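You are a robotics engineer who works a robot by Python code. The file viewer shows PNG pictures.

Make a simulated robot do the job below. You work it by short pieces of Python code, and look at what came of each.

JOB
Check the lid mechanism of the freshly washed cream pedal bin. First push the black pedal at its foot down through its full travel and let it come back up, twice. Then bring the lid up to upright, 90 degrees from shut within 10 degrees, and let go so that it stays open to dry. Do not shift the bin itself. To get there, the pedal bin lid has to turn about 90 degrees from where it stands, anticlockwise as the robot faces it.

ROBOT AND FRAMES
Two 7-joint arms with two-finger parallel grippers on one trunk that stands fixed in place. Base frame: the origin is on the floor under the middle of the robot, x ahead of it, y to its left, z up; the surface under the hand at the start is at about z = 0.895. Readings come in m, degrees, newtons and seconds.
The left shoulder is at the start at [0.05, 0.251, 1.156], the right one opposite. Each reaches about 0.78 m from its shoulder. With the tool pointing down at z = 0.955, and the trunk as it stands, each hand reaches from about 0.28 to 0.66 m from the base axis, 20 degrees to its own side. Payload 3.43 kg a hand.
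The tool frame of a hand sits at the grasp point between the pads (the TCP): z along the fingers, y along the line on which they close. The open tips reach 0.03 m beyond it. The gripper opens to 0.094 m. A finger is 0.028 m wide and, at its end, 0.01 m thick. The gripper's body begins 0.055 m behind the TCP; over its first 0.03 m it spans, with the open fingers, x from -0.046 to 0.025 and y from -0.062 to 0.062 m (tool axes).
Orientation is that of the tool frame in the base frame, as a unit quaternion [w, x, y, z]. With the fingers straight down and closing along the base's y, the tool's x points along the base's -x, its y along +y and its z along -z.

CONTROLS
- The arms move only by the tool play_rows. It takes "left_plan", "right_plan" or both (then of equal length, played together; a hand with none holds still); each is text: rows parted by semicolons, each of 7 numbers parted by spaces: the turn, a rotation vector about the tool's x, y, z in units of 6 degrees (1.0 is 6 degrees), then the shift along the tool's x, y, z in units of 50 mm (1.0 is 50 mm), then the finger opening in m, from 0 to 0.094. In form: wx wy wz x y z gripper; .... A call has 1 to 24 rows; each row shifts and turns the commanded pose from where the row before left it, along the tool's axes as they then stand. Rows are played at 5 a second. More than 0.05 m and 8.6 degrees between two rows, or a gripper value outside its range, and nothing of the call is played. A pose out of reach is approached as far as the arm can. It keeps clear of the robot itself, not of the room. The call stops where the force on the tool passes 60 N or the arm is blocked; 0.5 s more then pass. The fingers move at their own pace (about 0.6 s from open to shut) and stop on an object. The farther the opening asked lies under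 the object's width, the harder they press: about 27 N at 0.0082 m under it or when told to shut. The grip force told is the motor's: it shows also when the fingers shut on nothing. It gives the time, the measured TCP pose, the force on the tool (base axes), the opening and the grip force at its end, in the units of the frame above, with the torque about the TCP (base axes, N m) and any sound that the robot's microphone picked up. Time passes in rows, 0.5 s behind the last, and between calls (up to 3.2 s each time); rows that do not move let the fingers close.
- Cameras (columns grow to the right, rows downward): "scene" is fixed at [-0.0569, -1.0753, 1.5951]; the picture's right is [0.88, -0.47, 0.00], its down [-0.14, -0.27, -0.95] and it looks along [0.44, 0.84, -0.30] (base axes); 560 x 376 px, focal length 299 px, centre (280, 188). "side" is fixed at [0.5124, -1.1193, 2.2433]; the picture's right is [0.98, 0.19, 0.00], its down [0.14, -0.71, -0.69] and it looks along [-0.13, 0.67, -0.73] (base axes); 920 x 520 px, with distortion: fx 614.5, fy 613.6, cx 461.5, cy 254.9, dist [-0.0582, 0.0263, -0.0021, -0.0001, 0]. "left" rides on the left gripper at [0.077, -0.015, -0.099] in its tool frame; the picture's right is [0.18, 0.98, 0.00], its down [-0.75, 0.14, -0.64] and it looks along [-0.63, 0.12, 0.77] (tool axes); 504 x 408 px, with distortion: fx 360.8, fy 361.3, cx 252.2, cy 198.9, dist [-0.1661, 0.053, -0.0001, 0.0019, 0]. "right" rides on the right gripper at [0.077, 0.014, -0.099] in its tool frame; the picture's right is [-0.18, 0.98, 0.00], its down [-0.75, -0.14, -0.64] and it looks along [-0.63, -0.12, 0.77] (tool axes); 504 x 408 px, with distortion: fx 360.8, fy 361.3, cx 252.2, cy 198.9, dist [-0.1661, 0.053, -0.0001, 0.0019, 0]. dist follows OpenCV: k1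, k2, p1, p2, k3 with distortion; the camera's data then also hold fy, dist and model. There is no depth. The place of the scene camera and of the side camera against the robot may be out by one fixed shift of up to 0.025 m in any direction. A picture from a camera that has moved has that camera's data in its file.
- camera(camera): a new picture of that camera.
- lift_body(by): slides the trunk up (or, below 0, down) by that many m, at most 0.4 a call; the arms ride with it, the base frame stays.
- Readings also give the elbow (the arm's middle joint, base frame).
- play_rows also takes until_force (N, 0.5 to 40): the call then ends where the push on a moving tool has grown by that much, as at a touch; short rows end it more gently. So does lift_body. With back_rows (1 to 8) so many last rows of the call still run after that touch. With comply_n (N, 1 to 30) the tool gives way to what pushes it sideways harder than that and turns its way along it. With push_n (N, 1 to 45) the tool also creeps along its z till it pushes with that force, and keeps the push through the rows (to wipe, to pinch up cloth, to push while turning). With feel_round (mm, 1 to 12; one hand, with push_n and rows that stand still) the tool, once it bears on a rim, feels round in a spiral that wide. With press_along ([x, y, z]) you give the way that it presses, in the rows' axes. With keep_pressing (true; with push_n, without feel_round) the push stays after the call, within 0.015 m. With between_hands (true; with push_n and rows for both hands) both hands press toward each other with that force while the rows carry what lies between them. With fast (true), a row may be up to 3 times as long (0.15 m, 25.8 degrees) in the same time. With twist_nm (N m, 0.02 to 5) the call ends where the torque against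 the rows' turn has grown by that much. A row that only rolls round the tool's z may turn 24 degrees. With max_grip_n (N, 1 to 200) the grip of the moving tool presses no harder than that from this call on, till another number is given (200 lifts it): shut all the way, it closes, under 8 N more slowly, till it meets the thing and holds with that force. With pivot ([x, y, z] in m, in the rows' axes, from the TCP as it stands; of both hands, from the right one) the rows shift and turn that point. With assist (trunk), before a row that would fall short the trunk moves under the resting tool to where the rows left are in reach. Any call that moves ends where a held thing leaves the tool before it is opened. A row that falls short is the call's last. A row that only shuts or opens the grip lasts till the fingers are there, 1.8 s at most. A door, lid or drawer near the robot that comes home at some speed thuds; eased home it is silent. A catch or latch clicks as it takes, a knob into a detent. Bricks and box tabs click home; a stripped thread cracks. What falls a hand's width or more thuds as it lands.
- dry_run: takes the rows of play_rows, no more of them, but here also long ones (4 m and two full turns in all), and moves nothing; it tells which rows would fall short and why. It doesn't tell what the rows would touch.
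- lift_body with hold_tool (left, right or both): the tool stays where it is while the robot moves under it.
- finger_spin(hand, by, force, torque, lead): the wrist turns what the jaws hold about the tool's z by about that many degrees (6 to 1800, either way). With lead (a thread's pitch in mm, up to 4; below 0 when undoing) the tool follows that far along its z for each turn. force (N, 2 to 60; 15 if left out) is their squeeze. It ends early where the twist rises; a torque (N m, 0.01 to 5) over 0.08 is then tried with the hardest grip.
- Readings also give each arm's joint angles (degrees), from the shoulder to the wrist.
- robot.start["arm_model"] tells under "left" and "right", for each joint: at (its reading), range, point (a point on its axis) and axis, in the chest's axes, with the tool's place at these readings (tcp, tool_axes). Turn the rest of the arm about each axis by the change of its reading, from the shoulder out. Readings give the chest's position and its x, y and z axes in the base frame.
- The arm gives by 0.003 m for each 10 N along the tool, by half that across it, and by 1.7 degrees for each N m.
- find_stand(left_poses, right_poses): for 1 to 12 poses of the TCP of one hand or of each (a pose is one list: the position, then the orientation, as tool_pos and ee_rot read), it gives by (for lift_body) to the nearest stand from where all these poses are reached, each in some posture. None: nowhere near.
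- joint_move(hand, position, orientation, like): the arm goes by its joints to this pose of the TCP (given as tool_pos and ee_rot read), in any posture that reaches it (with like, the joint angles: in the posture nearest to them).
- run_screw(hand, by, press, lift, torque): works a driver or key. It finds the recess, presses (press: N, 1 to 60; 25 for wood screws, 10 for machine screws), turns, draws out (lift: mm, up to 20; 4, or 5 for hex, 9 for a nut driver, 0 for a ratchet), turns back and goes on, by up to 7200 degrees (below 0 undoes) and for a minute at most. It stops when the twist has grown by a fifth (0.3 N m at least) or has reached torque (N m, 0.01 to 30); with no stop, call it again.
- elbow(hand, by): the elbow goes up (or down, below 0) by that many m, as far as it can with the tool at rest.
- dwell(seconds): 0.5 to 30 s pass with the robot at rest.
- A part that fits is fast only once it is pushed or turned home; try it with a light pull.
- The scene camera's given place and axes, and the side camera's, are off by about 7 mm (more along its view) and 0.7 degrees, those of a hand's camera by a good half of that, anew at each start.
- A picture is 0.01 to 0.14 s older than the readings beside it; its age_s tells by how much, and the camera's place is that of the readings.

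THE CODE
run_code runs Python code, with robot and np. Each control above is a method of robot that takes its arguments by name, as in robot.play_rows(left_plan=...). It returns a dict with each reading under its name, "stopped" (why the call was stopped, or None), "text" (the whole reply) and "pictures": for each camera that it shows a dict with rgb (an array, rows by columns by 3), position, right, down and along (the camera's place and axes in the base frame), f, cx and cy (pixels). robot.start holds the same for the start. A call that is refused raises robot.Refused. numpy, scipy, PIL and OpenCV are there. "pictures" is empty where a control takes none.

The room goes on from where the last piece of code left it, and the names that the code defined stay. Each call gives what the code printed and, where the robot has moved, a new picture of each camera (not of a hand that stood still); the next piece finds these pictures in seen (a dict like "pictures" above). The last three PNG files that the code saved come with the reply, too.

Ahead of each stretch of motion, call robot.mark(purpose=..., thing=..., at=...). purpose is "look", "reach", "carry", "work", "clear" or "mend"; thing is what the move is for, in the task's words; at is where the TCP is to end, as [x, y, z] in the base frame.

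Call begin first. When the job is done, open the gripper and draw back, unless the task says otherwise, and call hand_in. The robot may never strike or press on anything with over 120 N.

Request:
begin()

```text
The code runs in /workdir/runs/start0.
time: 0.0
left_tool_pos: [0.3018, 0.2034, 0.7569]
left_ee_rot: [0.447, 0.092, 0.888, -0.047]
left_ft_force: [0.3, 0.6, -0.3]
left_torque: [-0.01, 0.02, 0.01]
left_grip_width: 0.094
left_grasp_force: 0.0
left_joint angles: [-40.3, 9.0, -8.8, 125.2, 0.3, -30.6, 1.0]
left_elbow: [-0.1255, 0.2961, 0.9215]
right_tool_pos: [0.3652, -0.1709, 1.3861]
right_ee_rot: [0.001, -0.001, 1.0, 0.001]
right_ft_force: [0.6, -1.1, 0.2]
right_torque: [-0.01, 0.02, 0.01]
right_grip_width: 0.0939
right_grasp_force: 0.0
right_joint angles: [164.5, 10.3, -139.0, 58.0, -19.7, 115.2, -149.9]
right_elbow: [0.1476, -0.2897, 1.4369]
trunk travel left (down, up): [-0.372, 0.06]
chest position: [0.0001, 0.0006, 1.1564]
chest axes: [[1.0, 0.0, 0.0], [0.0, 1.0, 0.0], [0.0, 0.0, 1.0]]
at 0 s; pictures: scene, right, left, side
```

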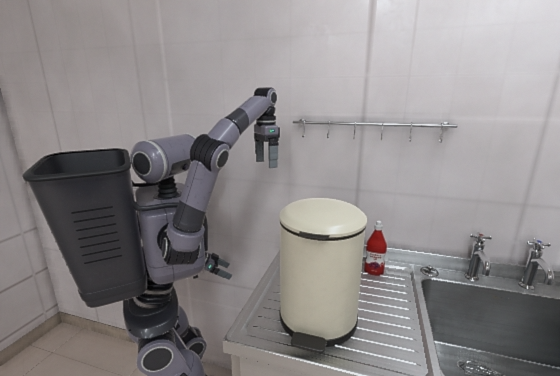

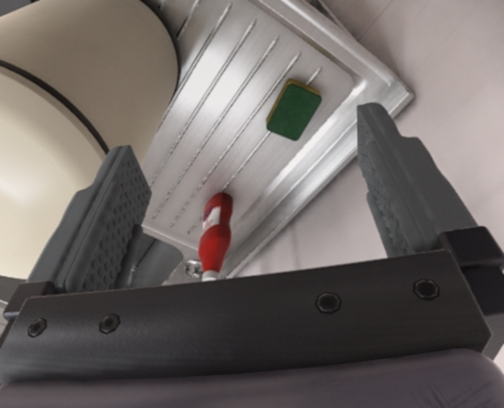

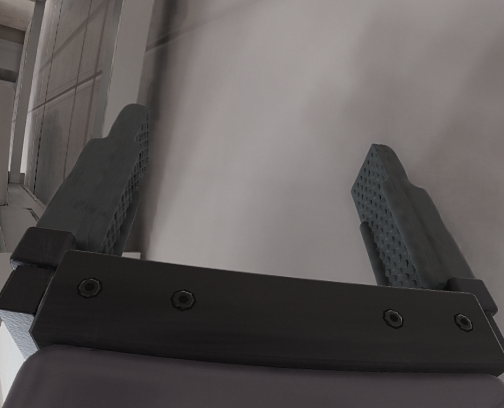

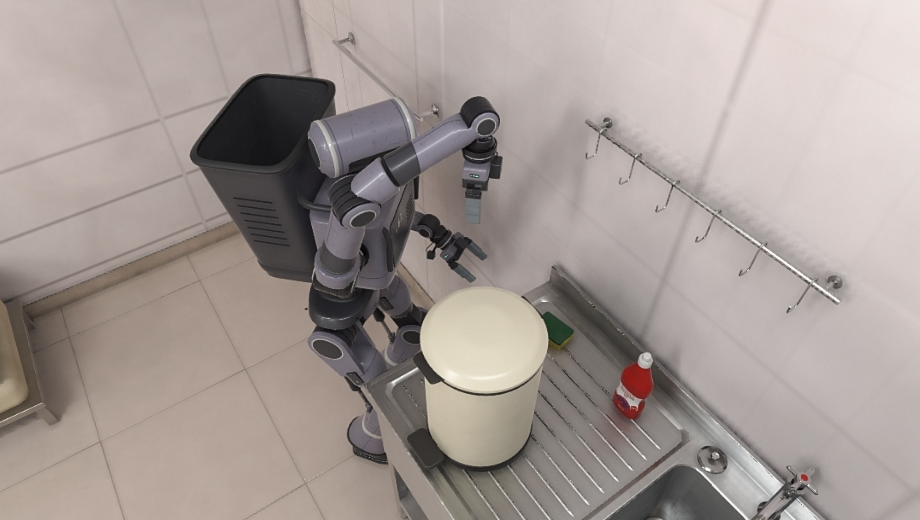

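```python
import cv2, json
from PIL import Image
S=robot.start
print({k:v for k,v in S.items() if k not in('pictures','text')})
for n,p in S['pictures'].items():
    print(n,{k:v for k,v in p.items() if k!='rgb'})
def crop(p,box,s,name):
    im=Image.fromarray(p['rgb']).crop(box); im=im.resize((im.width*s,im.height*s),Image.BICUBIC); im.save(name)
crop(S['pictures']['scene'],(250,180,410,370),5,'a.png')
crop(S['pictures']['side'],(380,270,580,490),5,'b.png')
```

```text
{'stopped': None, 'time': 0.0, 'left_tool_pos': [0.3018, 0.2034, 0.7569], 'left_ee_rot': [0.447, 0.092, 0.888, -0.047], 'left_ft_force': [0.3, 0.6, -0.3], 'left_torque': [-0.01, 0.02, 0.01], 'left_grip_width': 0.094, 'left_grasp_force': 0.0, 'left_joint angles': [-40.3, 9.0, -8.8, 125.2, 0.3, -30.6, 1.0], 'left_elbow': [-0.1255, 0.2961, 0.9215], 'right_tool_pos': [0.3652, -0.1709, 1.3861], 'right_ee_rot': [0.001, -0.001, 1.0, 0.001], 'right_ft_force': [0.6, -1.1, 0.2], 'right_torque': [-0.01, 0.02, 0.01], 'right_grip_width': 0.0939, 'right_grasp_force': 0.0, 'right_joint angles': [164.5, 10.3, -139.0, 58.0, -19.7, 115.2, -149.9], 'right_elbow': [0.1476, -0.2897, 1.4369], 'trunk travel left (down, up)': [-0.372, 0.06], 'chest position': [0.0001, 0.0006, 1.1564], 'chest axes': [[1.0, 0.0, 0.0], [0.0, 1.0, 0.0], [0.0, 0.0, 1.0]], 'arm_model': {'left': {'at': [-40.33, 8.96, -8.75, 125.17, 0.28, -30.56, 1.03], 'range': [[-66.0, 170.0], [-23.0, 147.0], [-147.0, 147.0], [2.0, 144.0], [-164.0, 164.0], [-115.0, 115.0], [-172.0, 172.0]], 'point': [[0.05, 0.1867, 0.0], [0.05, 0.2511, 0.0], [-0.0071, 0.265, -0.0672], [-0.1255, 0.2945, -0.2373], [-0.0379, 0.2757, -0.2667], [0.1524, 0.2341, -0.2871], [0.1956, 0.225, -0.3198]], 'axis': [[0.0, -1.0, 0.0], [0.7623, 0.0, -0.6472], [0.6393, -0.1558, 0.753], [-0.2157, -0.9763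, -0.0188], [-0.9716, 0.2126, 0.1039], [-0.2152, -0.9765, -0.014], [-0.7865, 0.1648, 0.5952]], 'slides': [False, False, False, False, False, False, False], 'tcp': [0.3018, 0.2028, -0.4002], 'tool_axes': [[-0.5826, 0.1214, -0.8036], [0.2047, 0.9788, -0.0005], [0.7865, -0.1648, -0.5952]]}, 'right': {'at': [164.48, 10.26, -139.05, 57.98, -19.7, 115.16, -149.95], 'range': [[-66.0, 170.0], [-23.0, 147.0], [-147.0, 147.0], [2.0, 144.0], [-164.0, 164.0], [-115.0, 115.0], [-172.0, 172.0]], 'point': [[0.05, -0.1867, 0.0], [0.05, -0.2511, 0.0], [0.0735, -0.267, 0.0847], [0.1435, -0.2912, 0.2804], [0.2121, -0.2594, 0.3367], [0.3655, -0.1708, 0.4203], [0.3655, -0.1707, 0.3653]], 'axis': [[0.0, -1.0, 0.0], [0.9635, 0.0, -0.2675], [0.2633, -0.1781, 0.9481], [-0.5956, 0.7432, 0.3049], [0.7831, 0.4525, 0.4267], [-0.5003, 0.8659, 0.0], [0.0015, 0.0009, -1.0]], 'slides': [False, False, False, False, False, False, False], 'tcp': [0.3657, -0.1706, 0.2303], 'tool_axes': [[-1.0, 0.0006, -0.0015], [0.0006, 1.0, 0.0009], [0.0015, 0.0009, -1.0]]}}}
scene {'position': array([-0.0569, -1.0753,  1.5951]), 'right': array([ 0.8849, -0.4658,  0.    ]), 'down': array([-0.1408, -0.2675, -0.9532]), 'along': array([ 0.444 ,  0.8435, -0.3022]), 'f': 299.4, 'cx': 280.0, 'cy': 188.0, 'age_s': 0.097}
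right {'position': array([ 0.2883, -0.1561,  1.4859]), 'right': array([ 0.185 ,  0.9827, -0.    ]), 'down': array([ 0.752 , -0.1416,  0.6438]), 'along': array([ 0.6327, -0.1192, -0.7652]), 'f': 360.8, 'cx': 252.2, 'cy': 198.9, 'fy': 361.3, 'dist': array([-1.661e-01,  5.300e-02, -1.000e-04,  1.900e-03,  0.000e+00]), 'model': 'radial', 'age_s': 0.085}
left {'position': array([0.1755, 0.2135, 0.7542]), 'right': array([ 0.0942,  0.9844, -0.1486]), 'down': array([-0.0365,  0.1526,  0.9876]), 'along': array([ 0.9949, -0.0876,  0.0503]), 'f': 360.8, 'cx': 252.2, 'cy': 198.9, 'fy': 361.3, 'dist': array([-1.661e-01,  5.300e-02, -1.000e-04,  1.900e-03,  0.000e+00]), 'model': 'radial', 'age_s': 0.092}
side {'position': array([ 0.5124, -1.1193,  2.2433]), 'right': array([0.9822, 0.1879, 0.    ]), 'down': array([ 0.1367, -0.7147, -0.6859]), 'along': array([-0.1289,  0.6737, -0.7277]), 'f': 614.5, 'cx': 461.5, 'cy': 254.9, 'fy': 613.6, 'dist': array([-0.0582,  0.0263, -0.0021, -0.0001,  0.    ]), 'model': 'radial', 'age_s': 0.105}
at 0 s; pictures: a.png, b.png
```

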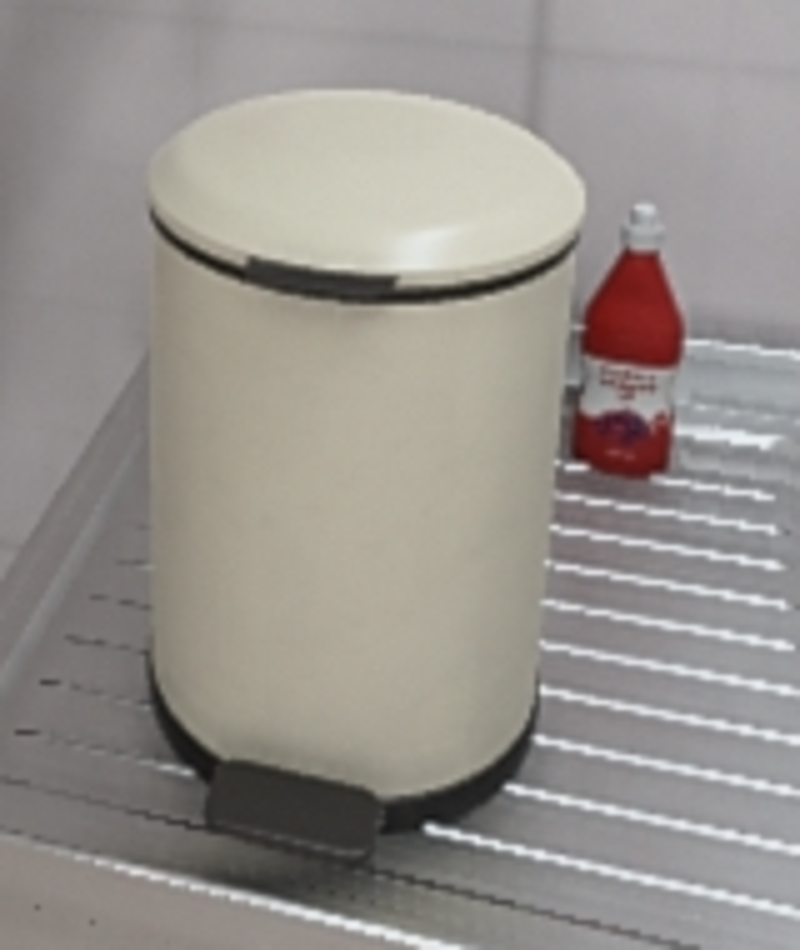

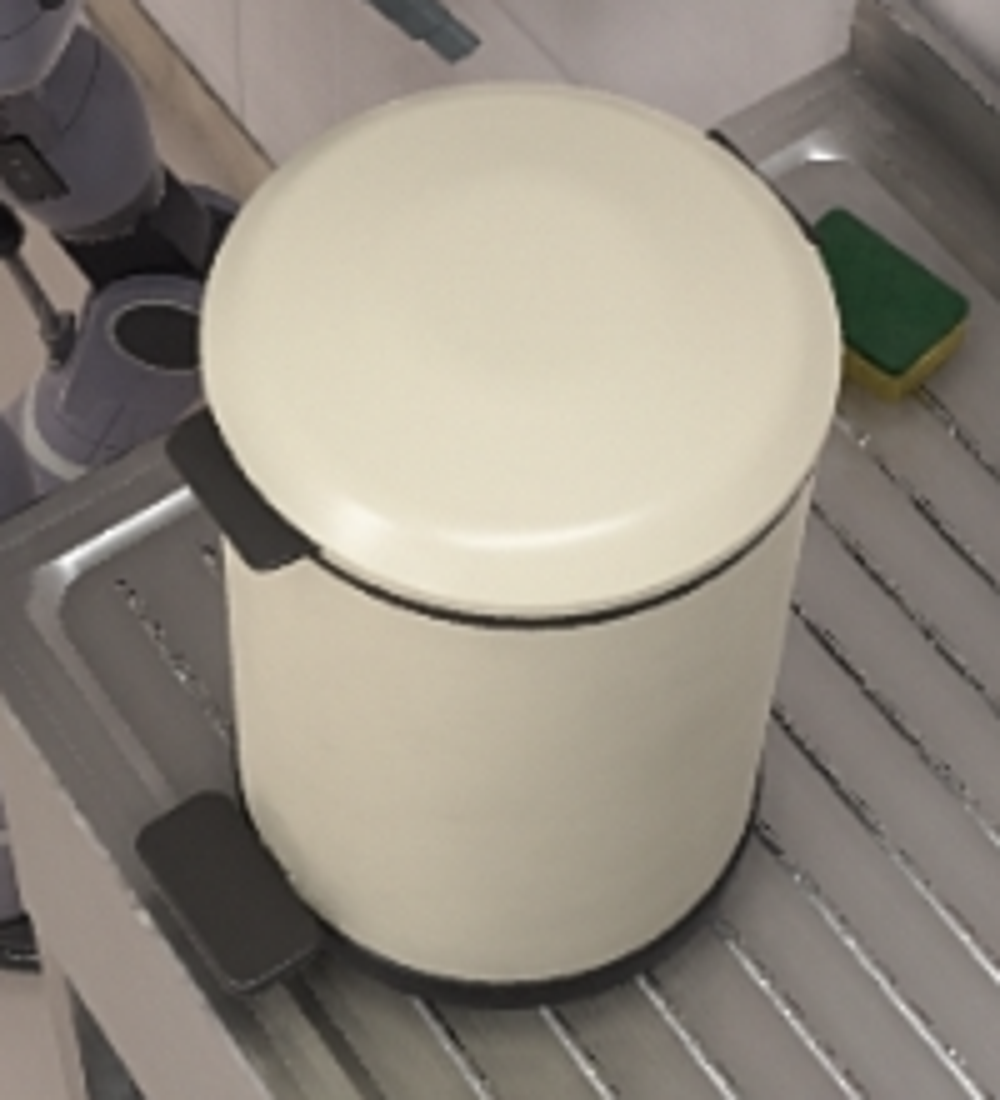

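```python
from scipy.spatial.transform import Rotation as R
from scipy.optimize import least_squares
np.set_printoptions(precision=4,suppress=True)
def K(p): return np.array([[p['f'],0,p['cx']],[0,p.get('fy',p['f']),p['cy']],[0,0,1.]])
def ray(p,uv):
    d=p.get('dist',np.zeros(5))
    x=cv2.undistortPoints(np.array([[uv]],float),K(p),np.array(d,float))[0,0]
    v=p['right']*x[0]+p['down']*x[1]+p['along']; return np.array(p['position']),v/np.linalg.norm(v)
def proj(p,P):
    P=np.atleast_2d(P)-p['position']; C=np.stack([P@p['right'],P@p['down'],P@p['along']],1)
    uv,_=cv2.projectPoints(C,np.zeros(3),np.zeros(3),K(p),np.array(p.get('dist',np.zeros(5)),float)); return uv[:,0]
def tri(*obs):
    A=np.zeros((3,3));b=np.zeros(3);rs=[ray(p,uv) for p,uv in obs]
    for o,v in rs:
        M=np.eye(3)-np.outer(v,v);A+=M;b+=M@o
    X=np.linalg.solve(A,b)
    return X,[round(float(np.linalg.norm(np.cross(X-o,v))),4) for o,v in rs]
def onz(p,uv,z):
    o,v=ray(p,uv);return o+v*(z-o[2])/v[2]
sc=S['pictures']['scene'];sd=S['pictures']['side'];rh=S['pictures']['right']
A=lambda x,y:(250+x/5-.5,180+y/5-.5)
B=lambda x,y:(380+x/5-.5,270+y/5-.5)
for n,a,b in [('pedal front L',(207,822),(133,842)),('pedal front R',(372,856),(238,992)),('pedal back L',(222,757),(218,786)),('pedal back R',(385,793),(328,935)),
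 ('tab front L',(245,276),(163,445)),('tab front R',(393,292),(255,575)),('tab back L',(250,258),(207,407)),('tab back R',(400,276),(320,550)),('bottle top',(645,205),(1330,425))]:
    print(n,*tri((sc,A(*a)),(sd,B(*b))))
print(proj(sc,S['right_tool_pos']),proj(sd,S['right_tool_pos']))
crop(sc,(240,110,300,180),10,'a.png');crop(sd,(440,150,520,240),10,'b.png');crop(rh,(0,0,504,408),2,'c.png')
```

```text
pedal front L [ 0.2694 -0.5108  0.9463] [0.0053, 0.0053]
pedal front R [ 0.3328 -0.5741  0.9511] [0.0058, 0.0058]
pedal back L [ 0.3004 -0.4751  0.9461] [0.0044, 0.0044]
pedal back R [ 0.3659 -0.5399  0.9483] [0.0062, 0.0062]
tab front L [ 0.2985 -0.495   1.259 ] [0.0027, 0.0027]
tab front R [ 0.3473 -0.5491  1.2643] [0.0045, 0.0045]
tab back L [ 0.3117 -0.476   1.2588] [0.004, 0.004]
tab back R [ 0.367  -0.53    1.2591] [0.0035, 0.0035]
bottle top [ 0.765  -0.3143  1.133 ] [0.0052, 0.0052]
[[265.8922 157.8247]] [[477.6187 202.2387]]
at 0 s; pictures: a.png, b.png, c.png
```

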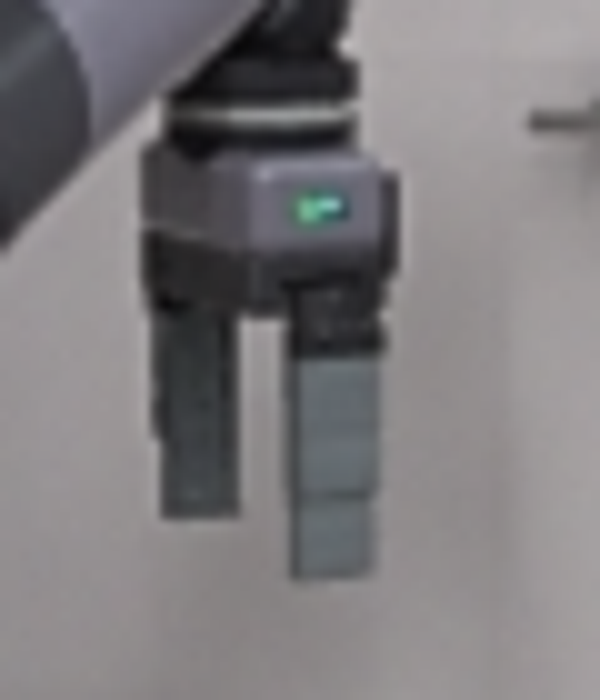

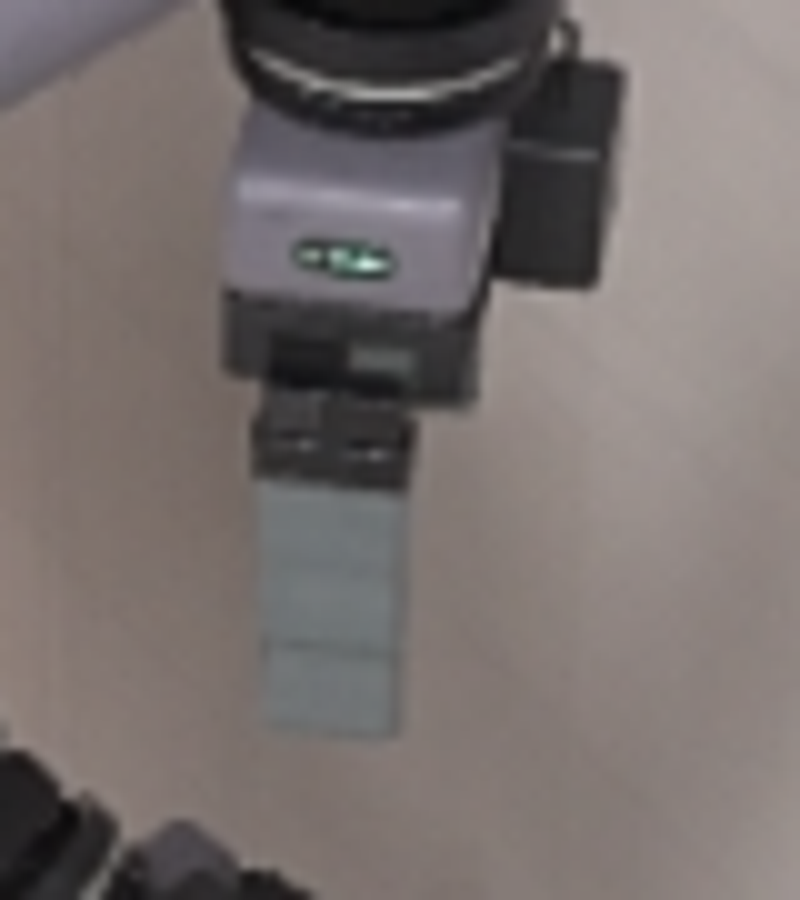

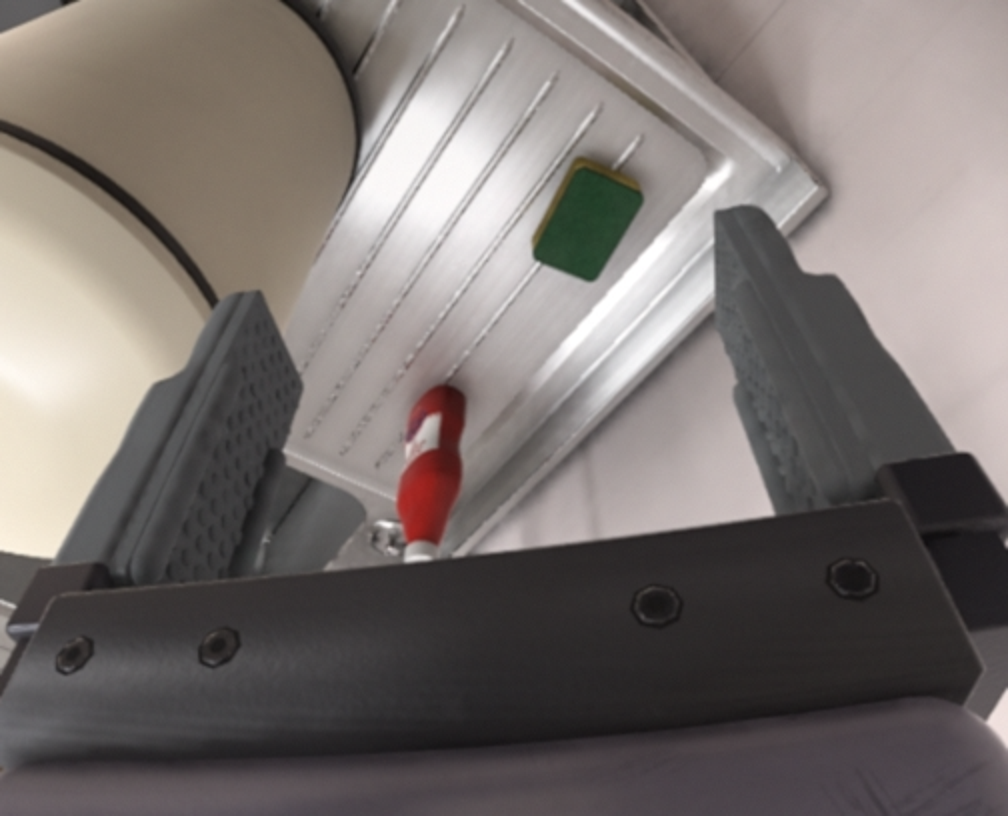

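```python
def Rq(q): return R.from_quat([q[1],q[2],q[3],q[0]]).as_matrix()
def qR(M):
    q=R.from_matrix(M).as_quat(); return [q[3],q[0],q[1],q[2]]
pr=np.array(S['right_tool_pos']);Rr=Rq(S['right_ee_rot']);pl=np.array(S['left_tool_pos']);Rl=Rq(S['left_ee_rot'])
for P in [pr+Rr@[0,-.057,.03],pr+Rr@[0,.047,.03],pl+Rl@[0,-.057,.03],pl+Rl@[0,.047,.03]]:
    print(P,proj(sc,P),proj(sd,P))
print(tri((sc,(272.8,167.5)),(sd,(472.8,223))))
C=lambda x,y:(x/2-.5,y/2-.5)
print('sponge',tri((rh,C(646,192)),(sd,B(838,203))),tri((rh,C(594,285)),(sd,B(975,308))),tri((rh,C(530,257)),(sd,B(893,380))))
crop(sc,(195,240,245,290),14,'a.png');crop(sd,(430,220,500,290),12,'b.png')
```

```text
[ 0.3654 -0.2278  1.356 ] [[273.5251 170.1117]] [[472.7181 231.3187]]
[ 0.3652 -0.1238  1.3562] [[260.3518 163.697 ]] [[481.0258 198.3172]]
[0.3137 0.1426 0.7391] [[230.5848 278.3977]] [[474.5668 286.8496]]
[0.335  0.2444 0.739 ] [[228.1168 266.9879]] [[486.2537 264.816 ]]
(array([ 0.3653, -0.2164,  1.3646]), [0.0036, 0.0036])
sponge (array([ 0.5422, -0.0886,  0.9578]), [0.0047, 0.0047]) (array([ 0.6204, -0.1396,  0.9535]), [0.0027, 0.0027]) (array([ 0.5834, -0.1899,  0.9516]), [0.0014, 0.0014])
at 0 s; pictures: a.png, b.png
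```

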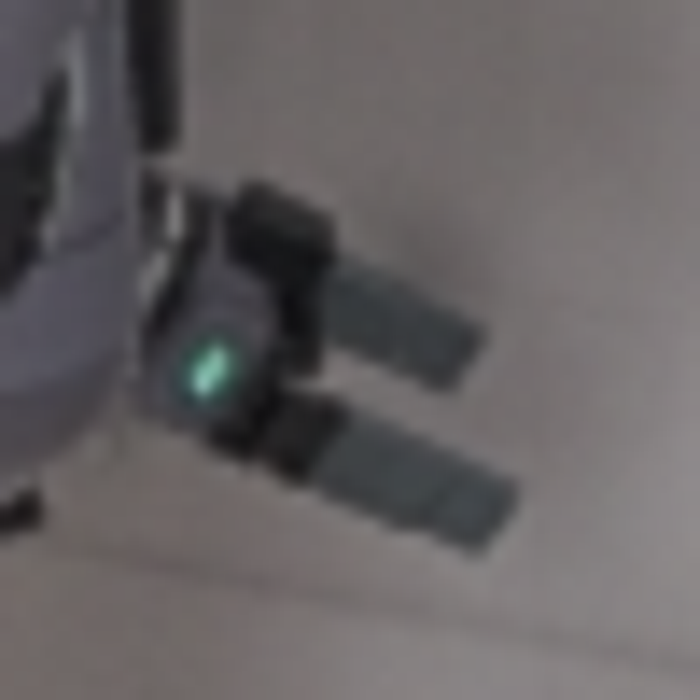

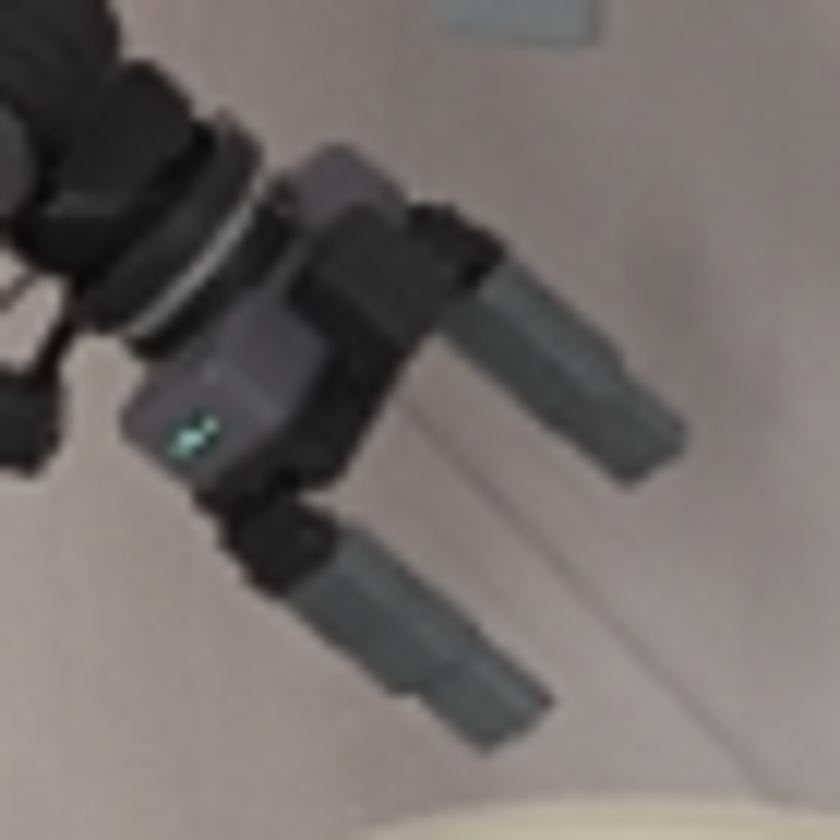

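```python
def adj(p,dt,dr):
    q=dict(p);M=R.from_rotvec(dr).as_matrix()
    q['position']=np.array(p['position'])+dt
    for k in('right','down','along'):q[k]=M@np.array(p[k])
    return q
known=[(pr+Rr@[0,-.055,.03],(272.8,167.5),(472.8,223)),(pr+Rr@[0,.047,.03],(259.5,161.4),None),
(pl+Rl@[0,-.055,.03],(230,276.6),(472.8,280.75)),(pl+Rl@[0,.047,.03],(227.9,265.2),(484.25,258.7))]
pts={'pFL':dict(sc=A(207,822),sd=B(133,842)),'pFR':dict(sc=A(372,856),sd=B(238,992)),'pBL':dict(sc=A(222,757),sd=B(218,786)),'pBR':dict(sc=A(385,793),sd=B(328,935)),
'tFL':dict(sc=A(245,276),sd=B(163,445)),'tFR':dict(sc=A(393,292),sd=B(255,575)),'tBL':dict(sc=A(250,258),sd=B(207,407)),'tBR':dict(sc=A(400,276),sd=B(320,550)),
's1':dict(rh=C(646,192),sd=B(838,203)),'s2':dict(rh=C(594,285),sd=B(975,308)),'s3':dict(rh=C(530,257),sd=B(893,380))}
def cams(x):
    return dict(sc=adj(sc,x[0:3]+x[3:6],x[6:9]),sd=adj(sd,x[0:3]+x[9:12],x[12:15]),rh=adj(rh,x[15:18],x[18:21]))
sig=np.r_[[.012]*3,[.004]*3,[.007]*3,[.004]*3,[.007]*3,[.0025]*3,[.004]*3]
def res(x):
    c=cams(x);r=list(x/sig)
    for P,a,b in known:
        r+=list((proj(c['sc'],P)[0]-a)/.5)
        if b:r+=list((proj(c['sd'],P)[0]-b)/.6)
    for n,o in pts.items():
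        X,_=tri(*[(c[k],uv) for k,uv in o.items()])
        for k,uv in o.items(): r+=list((proj(c[k],X)[0]-uv)/1.0)
    return np.array(r)
sol=least_squares(res,np.zeros(21),x_scale=sig);print(sol.x.reshape(-1,3),sol.cost)
cal=sol.x;c=cams(cal)
PT={}
for n,o in pts.items():
    X,e=tri(*[(c[k],uv) for k,uv in o.items()]);PT[n]=X;print(n,X,e)
# lid circle
lid_sd=[B(*p) for p in [(200,335),(215,245),(275,165),(400,100),(520,82),(640,102),(740,158),(815,245),(842,340),(820,450),(750,545),(640,603),(530,617),(420,602),(340,565)]]
lid_sc=[A(*p) for p in [(148,195),(185,237),(450,287),(520,268),(570,237),(586,205)]]
def circres(x):
    r=[]
    for uv in lid_sd: r.append(np.linalg.norm(onz(c['sd'],uv,x[2])[:2]-x[:2])-x[3])
    for uv in lid_sc: r.append(np.linalg.norm(onz(c['sc'],uv,x[2]-.002)[:2]-x[:2])-x[3])
    return r
s=least_squares(circres,[.42,-.42,1.25,.12]);print(s.x,s.fun)
for uv in [(0,132),(70,168),(130,215),(190,280)]:
    print(np.linalg.norm(onz(c['rh'],C(*uv),s.x[2]-.004)[:2]-s.x[:2]))
base_sd=[B(*p) for p in [(350,970),(420,1000),(500,1008),(600,990),(680,945),(740,872),(760,800)]]
print([onz(c['sd'],uv,.9) for uv in base_sd])
print('hinge',[onz(c['sd'],B(*p),s.x[2]) for p in [(715,128),(818,238)]])
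```

```text
[[-0.0034 -0.0053 -0.0067]
 [ 0.0013  0.0011 -0.0007]
 [ 0.0007  0.001  -0.0023]
 [-0.0017 -0.0017 -0.    ]
 [-0.004  -0.0077 -0.0014]
 [ 0.0001  0.0001  0.0001]
 [ 0.0004 -0.     -0.0006]] 4.816432395699498
pFL [ 0.272  -0.5164  0.9331] [0.0, 0.0]
pFR [ 0.3358 -0.5796  0.9372] [0.0008, 0.0008]
pBL [ 0.3032 -0.4808  0.9332] [0.0008, 0.0008]
pBR [ 0.3691 -0.5453  0.9346] [0.0013, 0.0013]
tFL [ 0.2995 -0.5026  1.2496] [0.0013, 0.0013]
tFR [ 0.3484 -0.5563  1.2546] [0.0007, 0.0007]
tBL [ 0.3128 -0.4836  1.2493] [0.0, 0.0]
tBR [ 0.3682 -0.5372  1.2494] [0.0004, 0.0004]
s1 [ 0.5512 -0.0871  0.9332] [0.0018, 0.0018]
s2 [ 0.6301 -0.1406  0.9326] [0.0005, 0.0005]
s3 [ 0.5924 -0.1924  0.9308] [0.0012, 0.0012]
[ 0.4249 -0.4234  1.2464  0.1274] [-0.0015  0.0014  0.0018  0.      0.001   0.0016  0.0003 -0.0001 -0.001
 -0.0016  0.0005  0.0012  0.0004  0.0006 -0.0006 -0.003  -0.0025  0.0044
 -0.0002 -0.0023 -0.0005]
0.11827783940868071
0.11813628793888883
0.11756672546767502
0.1183228723426773
[array([ 0.3781, -0.5431,  0.9   ]), array([ 0.4119, -0.5511,  0.9   ]), array([ 0.448, -0.548,  0.9  ]), array([ 0.4911, -0.5311,  0.9   ]), array([ 0.5239, -0.503 ,  0.9   ]), array([ 0.5466, -0.4621,  0.9   ]), array([ 0.5516, -0.4239,  0.9   ])]
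hinge [array([ 0.4876, -0.306 ,  1.2464]), array([ 0.5354, -0.3552,  1.2464])]
at 0 s; pictures: none, as the robot has not moved
```

```python
from scipy.spatial.transform import Slerp
from scipy.interpolate import CubicSpline, PchipInterpolator
AM=S['arm_model']['right'];q0=np.array(AM['at']);lim=np.array(AM['range'])
def fk(q,chest=np.array([0,0,1.1564])):
    M=np.eye(3);T=np.zeros(3);P=[]
    for i in range(7):
        p=np.array(AM['point'][i]);a=np.array(AM['axis'][i]);P.append(M@p+T+chest)
        Ri=R.from_rotvec(a/np.linalg.norm(a)*np.radians(q[i]-q0[i])).as_matrix()
        T=T+M@(p-Ri@p);M=M@Ri
    return M@np.array(AM['tcp'])+T+chest,M@np.array(AM['tool_axes']).T,np.array(P)
def ik(p,M,qs,chest=np.array([0,0,1.1564]),w=1e-4):
    def r(q):
        a,b,_=fk(q,chest);return np.r_[a-p,.2*R.from_matrix(b@M.T).as_rotvec(),w*(q-qs)]
    s=least_squares(r,np.clip(qs,lim[:,0]+.01,lim[:,1]-.01),bounds=(lim[:,0],lim[:,1]));return s.x,np.linalg.norm(s.fun[:6])
Cb=np.array([.425,-.423,0]);Z=np.array([0,0,1.])
f=np.array([-.700,-.714,0]);f/=np.linalg.norm(f);t=np.cross(Z,f)
W=lambda a,b,z:Cb+a*f+b*t+z*Z
Bf=lambda P:np.array([(P-Cb)@f,(P-Cb)@t,P[2]])
rot=lambda ax,d:R.from_rotvec(np.array(ax)*np.radians(d)).as_matrix()
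Mdown=np.stack([-t,np.cross(-Z,-t),-Z],1)
def rows(p,M,poses):
    out=[]
    for p2,M2,g in poses:
        w=np.degrees(R.from_matrix(M.T@M2).as_rotvec())/6;d=M.T@(p2-p)/.05
        out.append(' '.join('%.4f'%v for v in[*w,*d,g]));p,M=p2,M2
    return '; '.join(out)
Mp=rot(t,25)@Mdown
print(Mp,Mp[:,2]@f)
def path(P,M0,M1,n,g):
    P=np.array(P);s=np.r_[0,np.cumsum(np.linalg.norm(np.diff(P,axis=0),axis=1))];s/=s[-1]
    cs=CubicSpline(s,P,bc_type='natural');sl=Slerp([0,1],R.from_matrix([M0,M1]))
    u=np.linspace(0,1,n+1)[1:];u=.55*u+.45*(3*u*u-2*u**3)
    return [(cs(min(x,1)),sl(min(x,1)).as_matrix(),g(x) if callable(g) else g) for x in u]
print(Bf(pr))
ptip=W(.160,0,.985);pa=ptip-.03*Mp[:,2]
P1=path([pr,W(.10,-.15,1.37),W(.235,-.07,1.23),pa],Rr,Mp,22,lambda x:max(0,.094*(1-x*1.5)))
q=q0.copy()
for p,M,g in P1:
    q,e=ik(p,M,q);J=fk(q)[2];print(Bf(p),q.round(0),round(e,4),Bf(J[3]),Bf(J[5]))
r=robot.dry_run(right_plan=rows(pr,Rr,P1));print(r['text'])
```

```text
[[-0.7141  0.6345  0.2959]
 [ 0.7001  0.6472  0.3018]
 [-0.      0.4226 -0.9063]] -0.4226182617406994
[-0.1382 -0.2192  1.3861]
[-0.1191 -0.2145  1.3878] [ 167.   13. -140.   62.  -20.  115. -149.] 0.0 [ 0.1239 -0.2911  1.438 ] [-0.1165 -0.2135  1.5778]
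[-0.0966 -0.2089  1.3897] [ 170.   17. -141.   65.  -21.  114. -149.] 0.0 [ 0.1462 -0.2891  1.4377] [-0.0914 -0.207   1.5796]
[-0.071  -0.2024  1.3915] [ 170.   24. -134.   69.  -26.  115. -143.] 0.0046 [ 0.1747 -0.2672  1.4268] [-0.0616 -0.1999  1.5783]
[-0.0429 -0.1951  1.3926] [ 170.   32. -128.   74.  -31.  115. -138.] 0.0143 [ 0.2036 -0.2452  1.4103] [-0.0287 -0.1921  1.5733]
[-0.0125 -0.1868  1.3924] [ 170.   40. -124.   79.  -35.  115. -133.] 0.0262 [ 0.2303 -0.226   1.3899] [ 0.0055 -0.1833  1.5659]
[ 0.0194 -0.1775  1.3901] [ 170.   47. -120.   83.  -38.  115. -129.] 0.0398 [ 0.2546 -0.2098  1.3661] [ 0.0401 -0.1736  1.556 ]
[ 0.0525 -0.167   1.3847] [ 170.   54. -116.   87.  -41.  115. -126.] 0.0544 [ 0.2764 -0.1964  1.3395] [ 0.0745 -0.163   1.5431]
[ 0.0862 -0.1552  1.3753] [ 170.   62. -114.   90.  -43.  115. -123.] 0.0695 [ 0.2957 -0.1858  1.3104] [ 0.108  -0.1511  1.527 ]
[ 0.1199 -0.142   1.3607] [ 170.   69. -112.   93.  -47.  115. -122.] 0.0847 [ 0.3125 -0.178   1.2789] [ 0.1401 -0.1377  1.507 ]
[ 0.1524 -0.1276  1.3408] [ 170.   76. -111.   96.  -51.  115. -123.] 0.0992 [ 0.3262 -0.1732  1.2461] [ 0.1699 -0.1223  1.4835]
[ 0.1818 -0.1125  1.3165] [ 170.   82. -110.   97.  -56.  115. -125.] 0.1116 [ 0.3364 -0.1713  1.2137] [ 0.1968 -0.105   1.4575]
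[ 0.2065 -0.0972  1.2886] [ 170.   88. -111.   98.  -62.  115. -128.] 0.1204 [ 0.3434 -0.1718  1.1832] [ 0.2201 -0.0856  1.4296]
[ 0.2249 -0.0824  1.2583] [  47.  123.  -17.   90.  -48.  115. -157.] 0.0011 [ 0.3916 -0.284   1.2778] [ 0.2759 -0.0755  1.4406]
[ 0.2357 -0.0686  1.2267] [  52.  122.  -26.   91.  -51.  111. -158.] 0.0001 [ 0.3989 -0.2859  1.2631] [ 0.2905 -0.0613  1.4086]
[ 0.2387 -0.0562  1.1949] [  56.  122.  -34.   93.  -52.  106. -159.] 0.0001 [ 0.4039 -0.2882  1.2526] [ 0.2976 -0.0495  1.3754]
[ 0.2353 -0.0451  1.1634] [  58.  122.  -42.   95.  -53.  100. -158.] 0.0001 [ 0.4065 -0.2884  1.2452] [ 0.2983 -0.0392  1.3426]
[ 0.2275 -0.0351  1.1328] [  60.  121.  -48.   97.  -54.   94. -158.] 0.0 [ 0.4074 -0.2859  1.2394] [ 0.2942 -0.0301  1.3107]
[ 0.217  -0.0261  1.1038] [  60.  120.  -53.   98.  -54.   88. -157.] 0.0 [ 0.4069 -0.2808  1.2345] [ 0.2871 -0.0222  1.2804]
[ 0.2051 -0.0182  1.0767] [  60.  118.  -57.   99.  -55.   83. -155.] 0.0 [ 0.4052 -0.2736  1.2299] [ 0.2784 -0.0152  1.2521]
[ 0.1932 -0.0112  1.0522] [  59.  117.  -60.  100.  -56.   78. -154.] 0.0 [ 0.4027 -0.2653  1.2254] [ 0.2692 -0.0093  1.2263]
[ 0.1822 -0.0051  1.0305] [  59.  115.  -63.  101.  -57.   73. -152.] 0.0 [ 0.3996 -0.2566  1.2209] [ 0.2606 -0.0041  1.2036]
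[0.1727 0.     1.0122] [  58.  113.  -65.  100.  -57.   70. -151.] 0.0 [ 0.3964 -0.2484  1.2165] [0.253  0.0001 1.1844]
right hand would fall short: row 3, 4, 5, 6, 7, 8, 9, 10 (row 3: joint 1, 6 at its end (1 is at the shoulder); short by 0.018 m and 1.0 degrees; another posture of the arm reaches the last pose; with assist the robot looks for a place from which the rows are in reach)
at 0 s; pictures: scene, side
```

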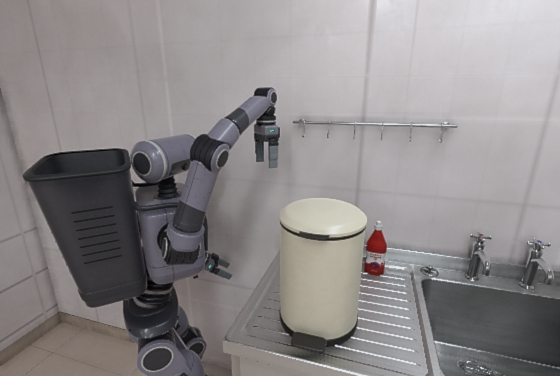

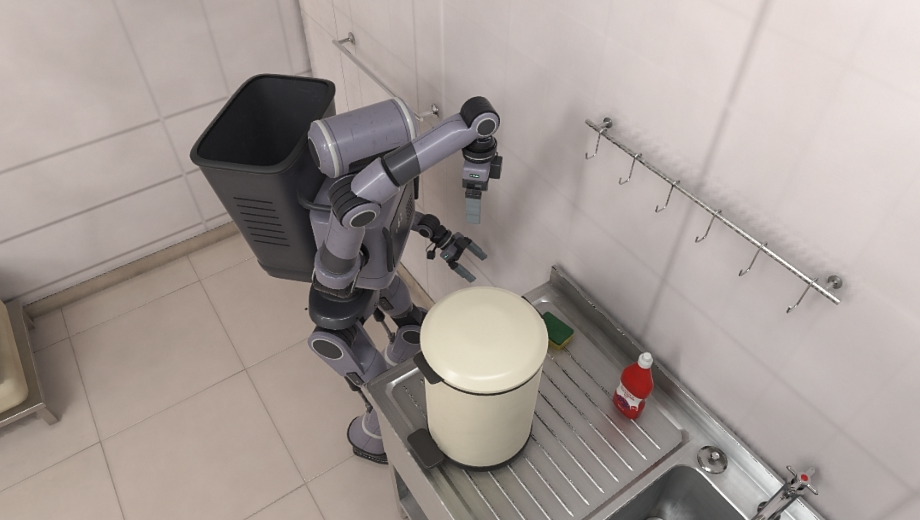

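```python
H=W(-.128,0,1.245)
print(rot(-t,90)@f)
def lidpose(a,psi,sgn=1,rad=.268,tt=-.02):
    z=-f*np.cos(np.radians(psi))+t*np.sin(np.radians(psi));y=sgn*Z;M=np.stack([np.cross(y,z),y,z],1)
    tip=rad*f+tt*t+.003*Z;Ra=rot(-t,a);M=Ra@M
    return H+Ra@tip-.022*M[:,2],M
mid=lim.mean(1);half=(lim[:,1]-lim[:,0])/2
def ik2(p,M,qs,chest=np.array([0,0,1.1564]),w=1e-4):
    def r(q):
        a,b,_=fk(q,chest);return np.r_[a-p,.2*R.from_matrix(b@M.T).as_rotvec(),w*(q-qs),.003*((q-mid)/half)**5]
    s=least_squares(r,np.clip(qs,lim[:,0]+.01,lim[:,1]-.01),bounds=(lim[:,0],lim[:,1]));return s.x,np.linalg.norm(s.fun[:6])
rng=np.random.default_rng(0)
for dz in(0,):
  ch=np.array([0,0,1.1564+dz])
  for psi in(30,50,70):
    for sgn in(1,-1):
        print('psi',psi,'sgn',sgn)
        q=np.array([58,113,-65,100,-57,70,-151. if sgn>0 else 0])
        for a in range(0,91,15):
            p,M=lidpose(a,psi,sgn);q,e=ik2(p,M,q,ch,w=1e-5 if a==0 else 5e-5);J=fk(q,ch)[2]
            print(a,q.round(0),round(e,4),Bf(J[3]).round(2),Bf(J[5]).round(2))
```

```text
[-0. -0.  1.]
psi 30 sgn 1
0 [ 124.  130.  -81.  119.  -53.   49. -120.] 0.0 [ 0.41 -0.32  1.06] [ 0.32 -0.13  1.25]
15 [ 117.  111.  -59.  109.  -64.   70. -106.] 0.0001 [ 0.4  -0.25  1.12] [ 0.31 -0.13  1.36]
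30 [ 131.   84.  -56.   94.  -81.  100. -100.] 0.0001 [ 0.33 -0.16  1.2 ] [ 0.26 -0.13  1.47]
45 [ 149.   63.  -73.   75.  -88.  111. -106.] 0.0001 [ 0.27 -0.16  1.29] [ 0.19 -0.13  1.57]
60 [ 157.   40.  -92.   49.  -87.  113. -120.] 0.0002 [ 0.2  -0.2   1.38] [ 0.1  -0.13  1.64]
75 [ 152.   11. -102.    9.  -92.  115. -143.] 0.0153 [ 0.07 -0.26  1.42] [-0.01 -0.14  1.67]
90 [ 147.    2. -106.    8.  -95.  112. -147.] 0.0546 [ 0.02 -0.27  1.4 ] [-0.1  -0.17  1.64]
psi 30 sgn -1
0 [117. 131. -79. 119. -47.  46.  56.] 0.0 [ 0.42 -0.34  1.08] [ 0.32 -0.13  1.25]
15 [107. 114. -53. 109. -60.  66.  71.] 0.0001 [ 0.41 -0.27  1.14] [ 0.31 -0.13  1.36]
30 [125.  84. -50.  94. -81. 100.  80.] 0.0001 [ 0.33 -0.16  1.19] [ 0.26 -0.13  1.47]
45 [147.  62. -71.  75. -89. 112.  74.] 0.0001 [ 0.27 -0.15  1.29] [ 0.19 -0.13  1.57]
60 [156.  40. -91.  49. -88. 114.  60.] 0.0002 [ 0.2  -0.2   1.38] [ 0.1  -0.13  1.64]
75 [ 152.   11. -102.    9.  -93.  115.   36.] 0.0153 [ 0.07 -0.26  1.42] [-0.01 -0.14  1.67]
90 [ 147.    2. -106.    8.  -96.  112.   33.] 0.0546 [ 0.02 -0.27  1.4 ] [-0.1  -0.17  1.64]
psi 50 sgn 1
0 [127. 133. -80. 134. -91.  45. -83.] 0.0001 [ 0.41 -0.34  1.05] [ 0.28 -0.18  1.25]
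15 [122. 113. -61. 124. -90.  69. -84.] 0.0001 [ 0.4  -0.26  1.11] [ 0.26 -0.18  1.35]
30 [130.  87. -56. 110. -98.  97. -89.] 0.0001 [ 0.34 -0.17  1.19] [ 0.22 -0.18  1.45]
45 [ 145.   66.  -70.   94. -104.  109.  -97.] 0.0001 [ 0.28 -0.15  1.27] [ 0.16 -0.18  1.53]
60 [ 154.   48.  -86.   74. -104.  110. -108.] 0.0001 [ 0.22 -0.18  1.35] [ 0.07 -0.18  1.6 ]
75 [ 155.   27.  -98.   50. -102.  109. -123.] 0.0001 [ 0.14 -0.22  1.4 ] [-0.03 -0.18  1.64]
90 [ 147.   -0. -105.    9. -107.  105. -147.] 0.0088 [ 0.01 -0.28  1.4 ] [-0.13 -0.19  1.64]
psi 50 sgn -1
0 [127. 133. -80. 134. -91.  45.  97.] 0.0001 [ 0.41 -0.34  1.05] [ 0.28 -0.18  1.25]
15 [122. 113. -61. 124. -90.  69.  96.] 0.0001 [ 0.4  -0.25  1.11] [ 0.26 -0.18  1.35]
30 [130.  87. -56. 110. -98.  97.  91.] 0.0001 [ 0.34 -0.17  1.19] [ 0.22 -0.18  1.45]
45 [ 145.   66.  -70.   94. -104.  109.   83.] 0.0001 [ 0.28 -0.15  1.27] [ 0.16 -0.18  1.53]
60 [ 154.   48.  -86.   74. -104.  110.   72.] 0.0001 [ 0.22 -0.18  1.35] [ 0.07 -0.18  1.6 ]
75 [ 155.   27.  -98.   50. -102.  109.   57.] 0.0001 [ 0.14 -0.22  1.4 ] [-0.03 -0.18  1.64]
90 [ 147.   -0. -104.    9. -107.  105.   33.] 0.0088 [ 0.01 -0.28  1.4 ] [-0.13 -0.19  1.64]
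psi 70 sgn 1
0 [ 127.  127.  -79.  144. -125.   59.  -50.] 0.011 [ 0.41 -0.31  1.06] [ 0.22 -0.21  1.26]
15 [ 125.  108.  -64.  137. -117.   80.  -62.] 0.0001 [ 0.39 -0.23  1.12] [ 0.2  -0.22  1.34]
30 [ 131.   86.  -61.  124. -118.  100.  -77.] 0.0001 [ 0.33 -0.16  1.19] [ 0.17 -0.22  1.42]
45 [ 143.   68.  -73.  109. -121.  108.  -89.] 0.0001 [ 0.28 -0.15  1.26] [ 0.11 -0.22  1.49]
60 [ 151.   52.  -86.   93. -121.  108.  -99.] 0.0001 [ 0.23 -0.16  1.33] [ 0.04 -0.22  1.54]
75 [ 153.   36.  -96.   76. -118.  106. -111.] 0.0001 [ 0.17 -0.19  1.38] [-0.04 -0.22  1.57]
90 [ 151.   19. -104.   57. -116.  102. -124.] 0.0001 [ 0.09 -0.23  1.4 ] [-0.13 -0.22  1.59]
psi 70 sgn -1
0 [107. 130. -69. 144.  53. -49. -41.] 0.0111 [ 0.43 -0.34  1.11] [ 0.22 -0.21  1.26]
15 [101. 114. -46. 137.  65. -71. -57.] 0.0001 [ 0.41 -0.27  1.15] [ 0.2  -0.22  1.34]
30 [ 116.   85.  -45.  124.   61. -101.  -77.] 0.0001 [ 0.33 -0.16  1.19] [ 0.17 -0.22  1.42]
45 [ 137.   67.  -65.  109.   56. -111.  -91.] 0.0001 [ 0.27 -0.14  1.26] [ 0.11 -0.22  1.49]
60 [ 148.   52.  -82.   93.   57. -110. -100.] 0.0001 [ 0.22 -0.16  1.33] [ 0.04 -0.22  1.54]
75 [ 151.   36.  -93.   76.   60. -107. -111.] 0.0001 [ 0.17 -0.19  1.38] [-0.04 -0.22  1.57]
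90 [ 149.   19. -101.   57.   62. -103. -125.] 0.0001 [ 0.09 -0.23  1.4 ] [-0.13 -0.22  1.59]
at 0 s; pictures: none, as the robot has not moved
```

```python
def toolpts(g=0.):
    P=[]
    for sx in(-.014,.014):
        for sy in(-1,1):
            P+= [[sx,sy*(g/2+.01),.03],[sx,sy*(g/2+.015),.005],[sx,sy*(g/2+.018),-.05]]
    for x in(-.046,0,.025):
        for y in(-.062,0,.062):
            for z in(-.055,-.085,-.12):P.append([x,y,z])
    for y in(-.02,.045):
        for z in(-.09,-.14):P.append([.10,y,z])
    P+=[[-.06,0,-.09],[-.06,0,-.14]]
    return np.array(P)
def clear_bin(p,M,g=0.):
    X=np.array([Bf(x) for x in p+toolpts(g)@M.T]);r=np.hypot(X[:,0],X[:,1])
    d=np.hypot(np.maximum(r-.127,0),np.maximum(X[:,2]-1.28,0))
    dt=np.linalg.norm(np.maximum(np.abs(X-[.135,0,1.25])-[.014,.04,.005],0),axis=1)
    return round(min(d.min(),dt.min()),3)
def path2(P,Ms,n,g,ease=.45):
    from scipy.spatial.transform import RotationSpline
    P=np.array(P);s=np.r_[0,np.cumsum(np.linalg.norm(np.diff(P,axis=0),axis=1))];s/=s[-1]
    cs=CubicSpline(s,P,bc_type='natural')
    rv=CubicSpline(s,[R.from_matrix(M@Ms[0].T).as_rotvec() for M in Ms],bc_type='natural')
    u=np.linspace(0,1,n+1)[1:];u=np.minimum((1-ease)*u+ease*(3*u*u-2*u**3),1)
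    return [(cs(x),R.from_rotvec(rv(x)).as_matrix()@Ms[0],g(x) if callable(g) else g) for x in u]
print(rot(f,20)@-Z@t)
Mp=rot(t,25)@rot(f,8)@Mdown
ptip=W(.162,0,.985);pa=ptip-.03*Mp[:,2]
M1=rot(f,25)@rot(Z,25)@Mdown;M2=rot(t,14)@rot(f,25)@rot(Z,8)@Mdown
P1=path2([pr,W(.06,-.165,1.315),W(.20,-.075,1.18),pa],[Rr,M1,M2,Mp],20,lambda x:max(0,.094*(1-x*1.5)))
q=q0.copy()
for p,M,g in P1:
    q,e=ik2(p,M,q);J=fk(q)[2];print(Bf(p).round(3),q.round(0),round(e,4),Bf(J[3]).round(2),Bf(J[5]).round(2),clear_bin(p,M,g))
r=robot.dry_run(right_plan=rows(pr,Rr,P1));print(r['text'])
```

```text
0.3420201433256686
[-0.121 -0.215  1.381] [ 165.   16. -132.   65.  -27.  114. -144.] 0.0001 [ 0.13 -0.28  1.43] [-0.12 -0.22  1.57] 0.096
[-0.1   -0.211  1.375] [ 166.   22. -127.   72.  -33.  114. -139.] 0.0001 [ 0.15 -0.26  1.43] [-0.1  -0.23  1.56] 0.086
[-0.076 -0.205  1.368] [ 167.   27. -123.   79.  -39.  114. -134.] 0.0001 [ 0.18 -0.25  1.42] [-0.08 -0.24  1.56] 0.076
[-0.049 -0.199  1.359] [ 169.   33. -121.   86.  -44.  115. -130.] 0.0001 [ 0.2  -0.24  1.41] [-0.05 -0.24  1.54] 0.066
[-0.02  -0.191  1.349] [ 170.   40. -119.   94.  -49.  115. -125.] 0.0072 [ 0.23 -0.23  1.39] [-0.02 -0.25  1.53] 0.056
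[ 0.01  -0.182  1.338] [ 170.   47. -116.  102.  -54.  115. -121.] 0.0197 [ 0.25 -0.21  1.37] [ 0.   -0.25  1.51] 0.046
[ 0.042 -0.172  1.324] [ 170.   55. -114.  109.  -59.  115. -117.] 0.0336 [ 0.28 -0.2   1.34] [ 0.03 -0.24  1.48] 0.036
[ 0.074 -0.159  1.308] [ 170.   63. -112.  115.  -65.  115. -115.] 0.048 [ 0.3  -0.18  1.31] [ 0.06 -0.23  1.46] 0.024
[ 0.106 -0.145  1.289] [ 170.   72. -111.  119.  -70.  115. -114.] 0.0618 [ 0.32 -0.18  1.26] [ 0.09 -0.22  1.44] 0.021
[ 0.136 -0.129  1.267] [ 170.   82. -110.  122.  -77.  115. -117.] 0.073 [ 0.34 -0.17  1.22] [ 0.13 -0.2   1.41] 0.027
[ 0.162 -0.113  1.244] [  65.  108.   -7.  123.  -72.  115. -126.] 0.0018 [ 0.39 -0.24  1.21] [ 0.19 -0.2   1.41] 0.039
[ 0.183 -0.096  1.218] [  74.  119.  -26.  123.  -72.  103. -131.] 0.0002 [ 0.42 -0.29  1.21] [ 0.21 -0.18  1.38] 0.031
[ 0.197 -0.08   1.19 ] [  78.  124.  -38.  123.  -72.   95. -135.] 0.0001 [ 0.43 -0.32  1.2 ] [ 0.24 -0.16  1.36] 0.035
[ 0.204 -0.066  1.161] [  81.  126.  -47.  122.  -73.   89. -137.] 0.0001 [ 0.43 -0.33  1.2 ] [ 0.25 -0.14  1.33] 0.015
[ 0.204 -0.052  1.132] [  82.  126.  -55.  120.  -73.   84. -138.] 0.0001 [ 0.43 -0.32  1.19] [ 0.26 -0.12  1.3 ] 0.022
[ 0.201 -0.04   1.104] [  82.  125.  -62.  118.  -73.   80. -139.] 0.0 [ 0.43 -0.32  1.19] [ 0.26 -0.1   1.27] 0.033
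[ 0.194 -0.029  1.077] [  82.  123.  -68.  116.  -73.   77. -140.] 0.0 [ 0.43 -0.31  1.18] [ 0.26 -0.08  1.25] 0.031
[ 0.187 -0.019  1.052] [  82.  120.  -73.  113.  -73.   74. -141.] 0.0 [ 0.42 -0.29  1.18] [ 0.26 -0.06  1.22] 0.027
[ 0.181 -0.011  1.03 ] [  82.  118.  -77.  111.  -72.   71. -142.] 0.0 [ 0.42 -0.28  1.18] [ 0.26 -0.04  1.2 ] 0.02
[ 0.175 -0.004  1.012] [  81.  115.  -80.  108.  -71.   70. -143.] 0.0 [ 0.41 -0.27  1.18] [ 0.25 -0.03  1.18] 0.015
right hand would fall short: row 5, 6, 7, 8, 9, 10, 12 (row 5: joint 1, 6 at its end (1 is at the shoulder); short by 0.021 m and 3.0 degrees; another posture of the arm reaches the last pose; with assist the robot looks for a place from which the rows are in reach)
at 0 s; pictures: scene, side
```

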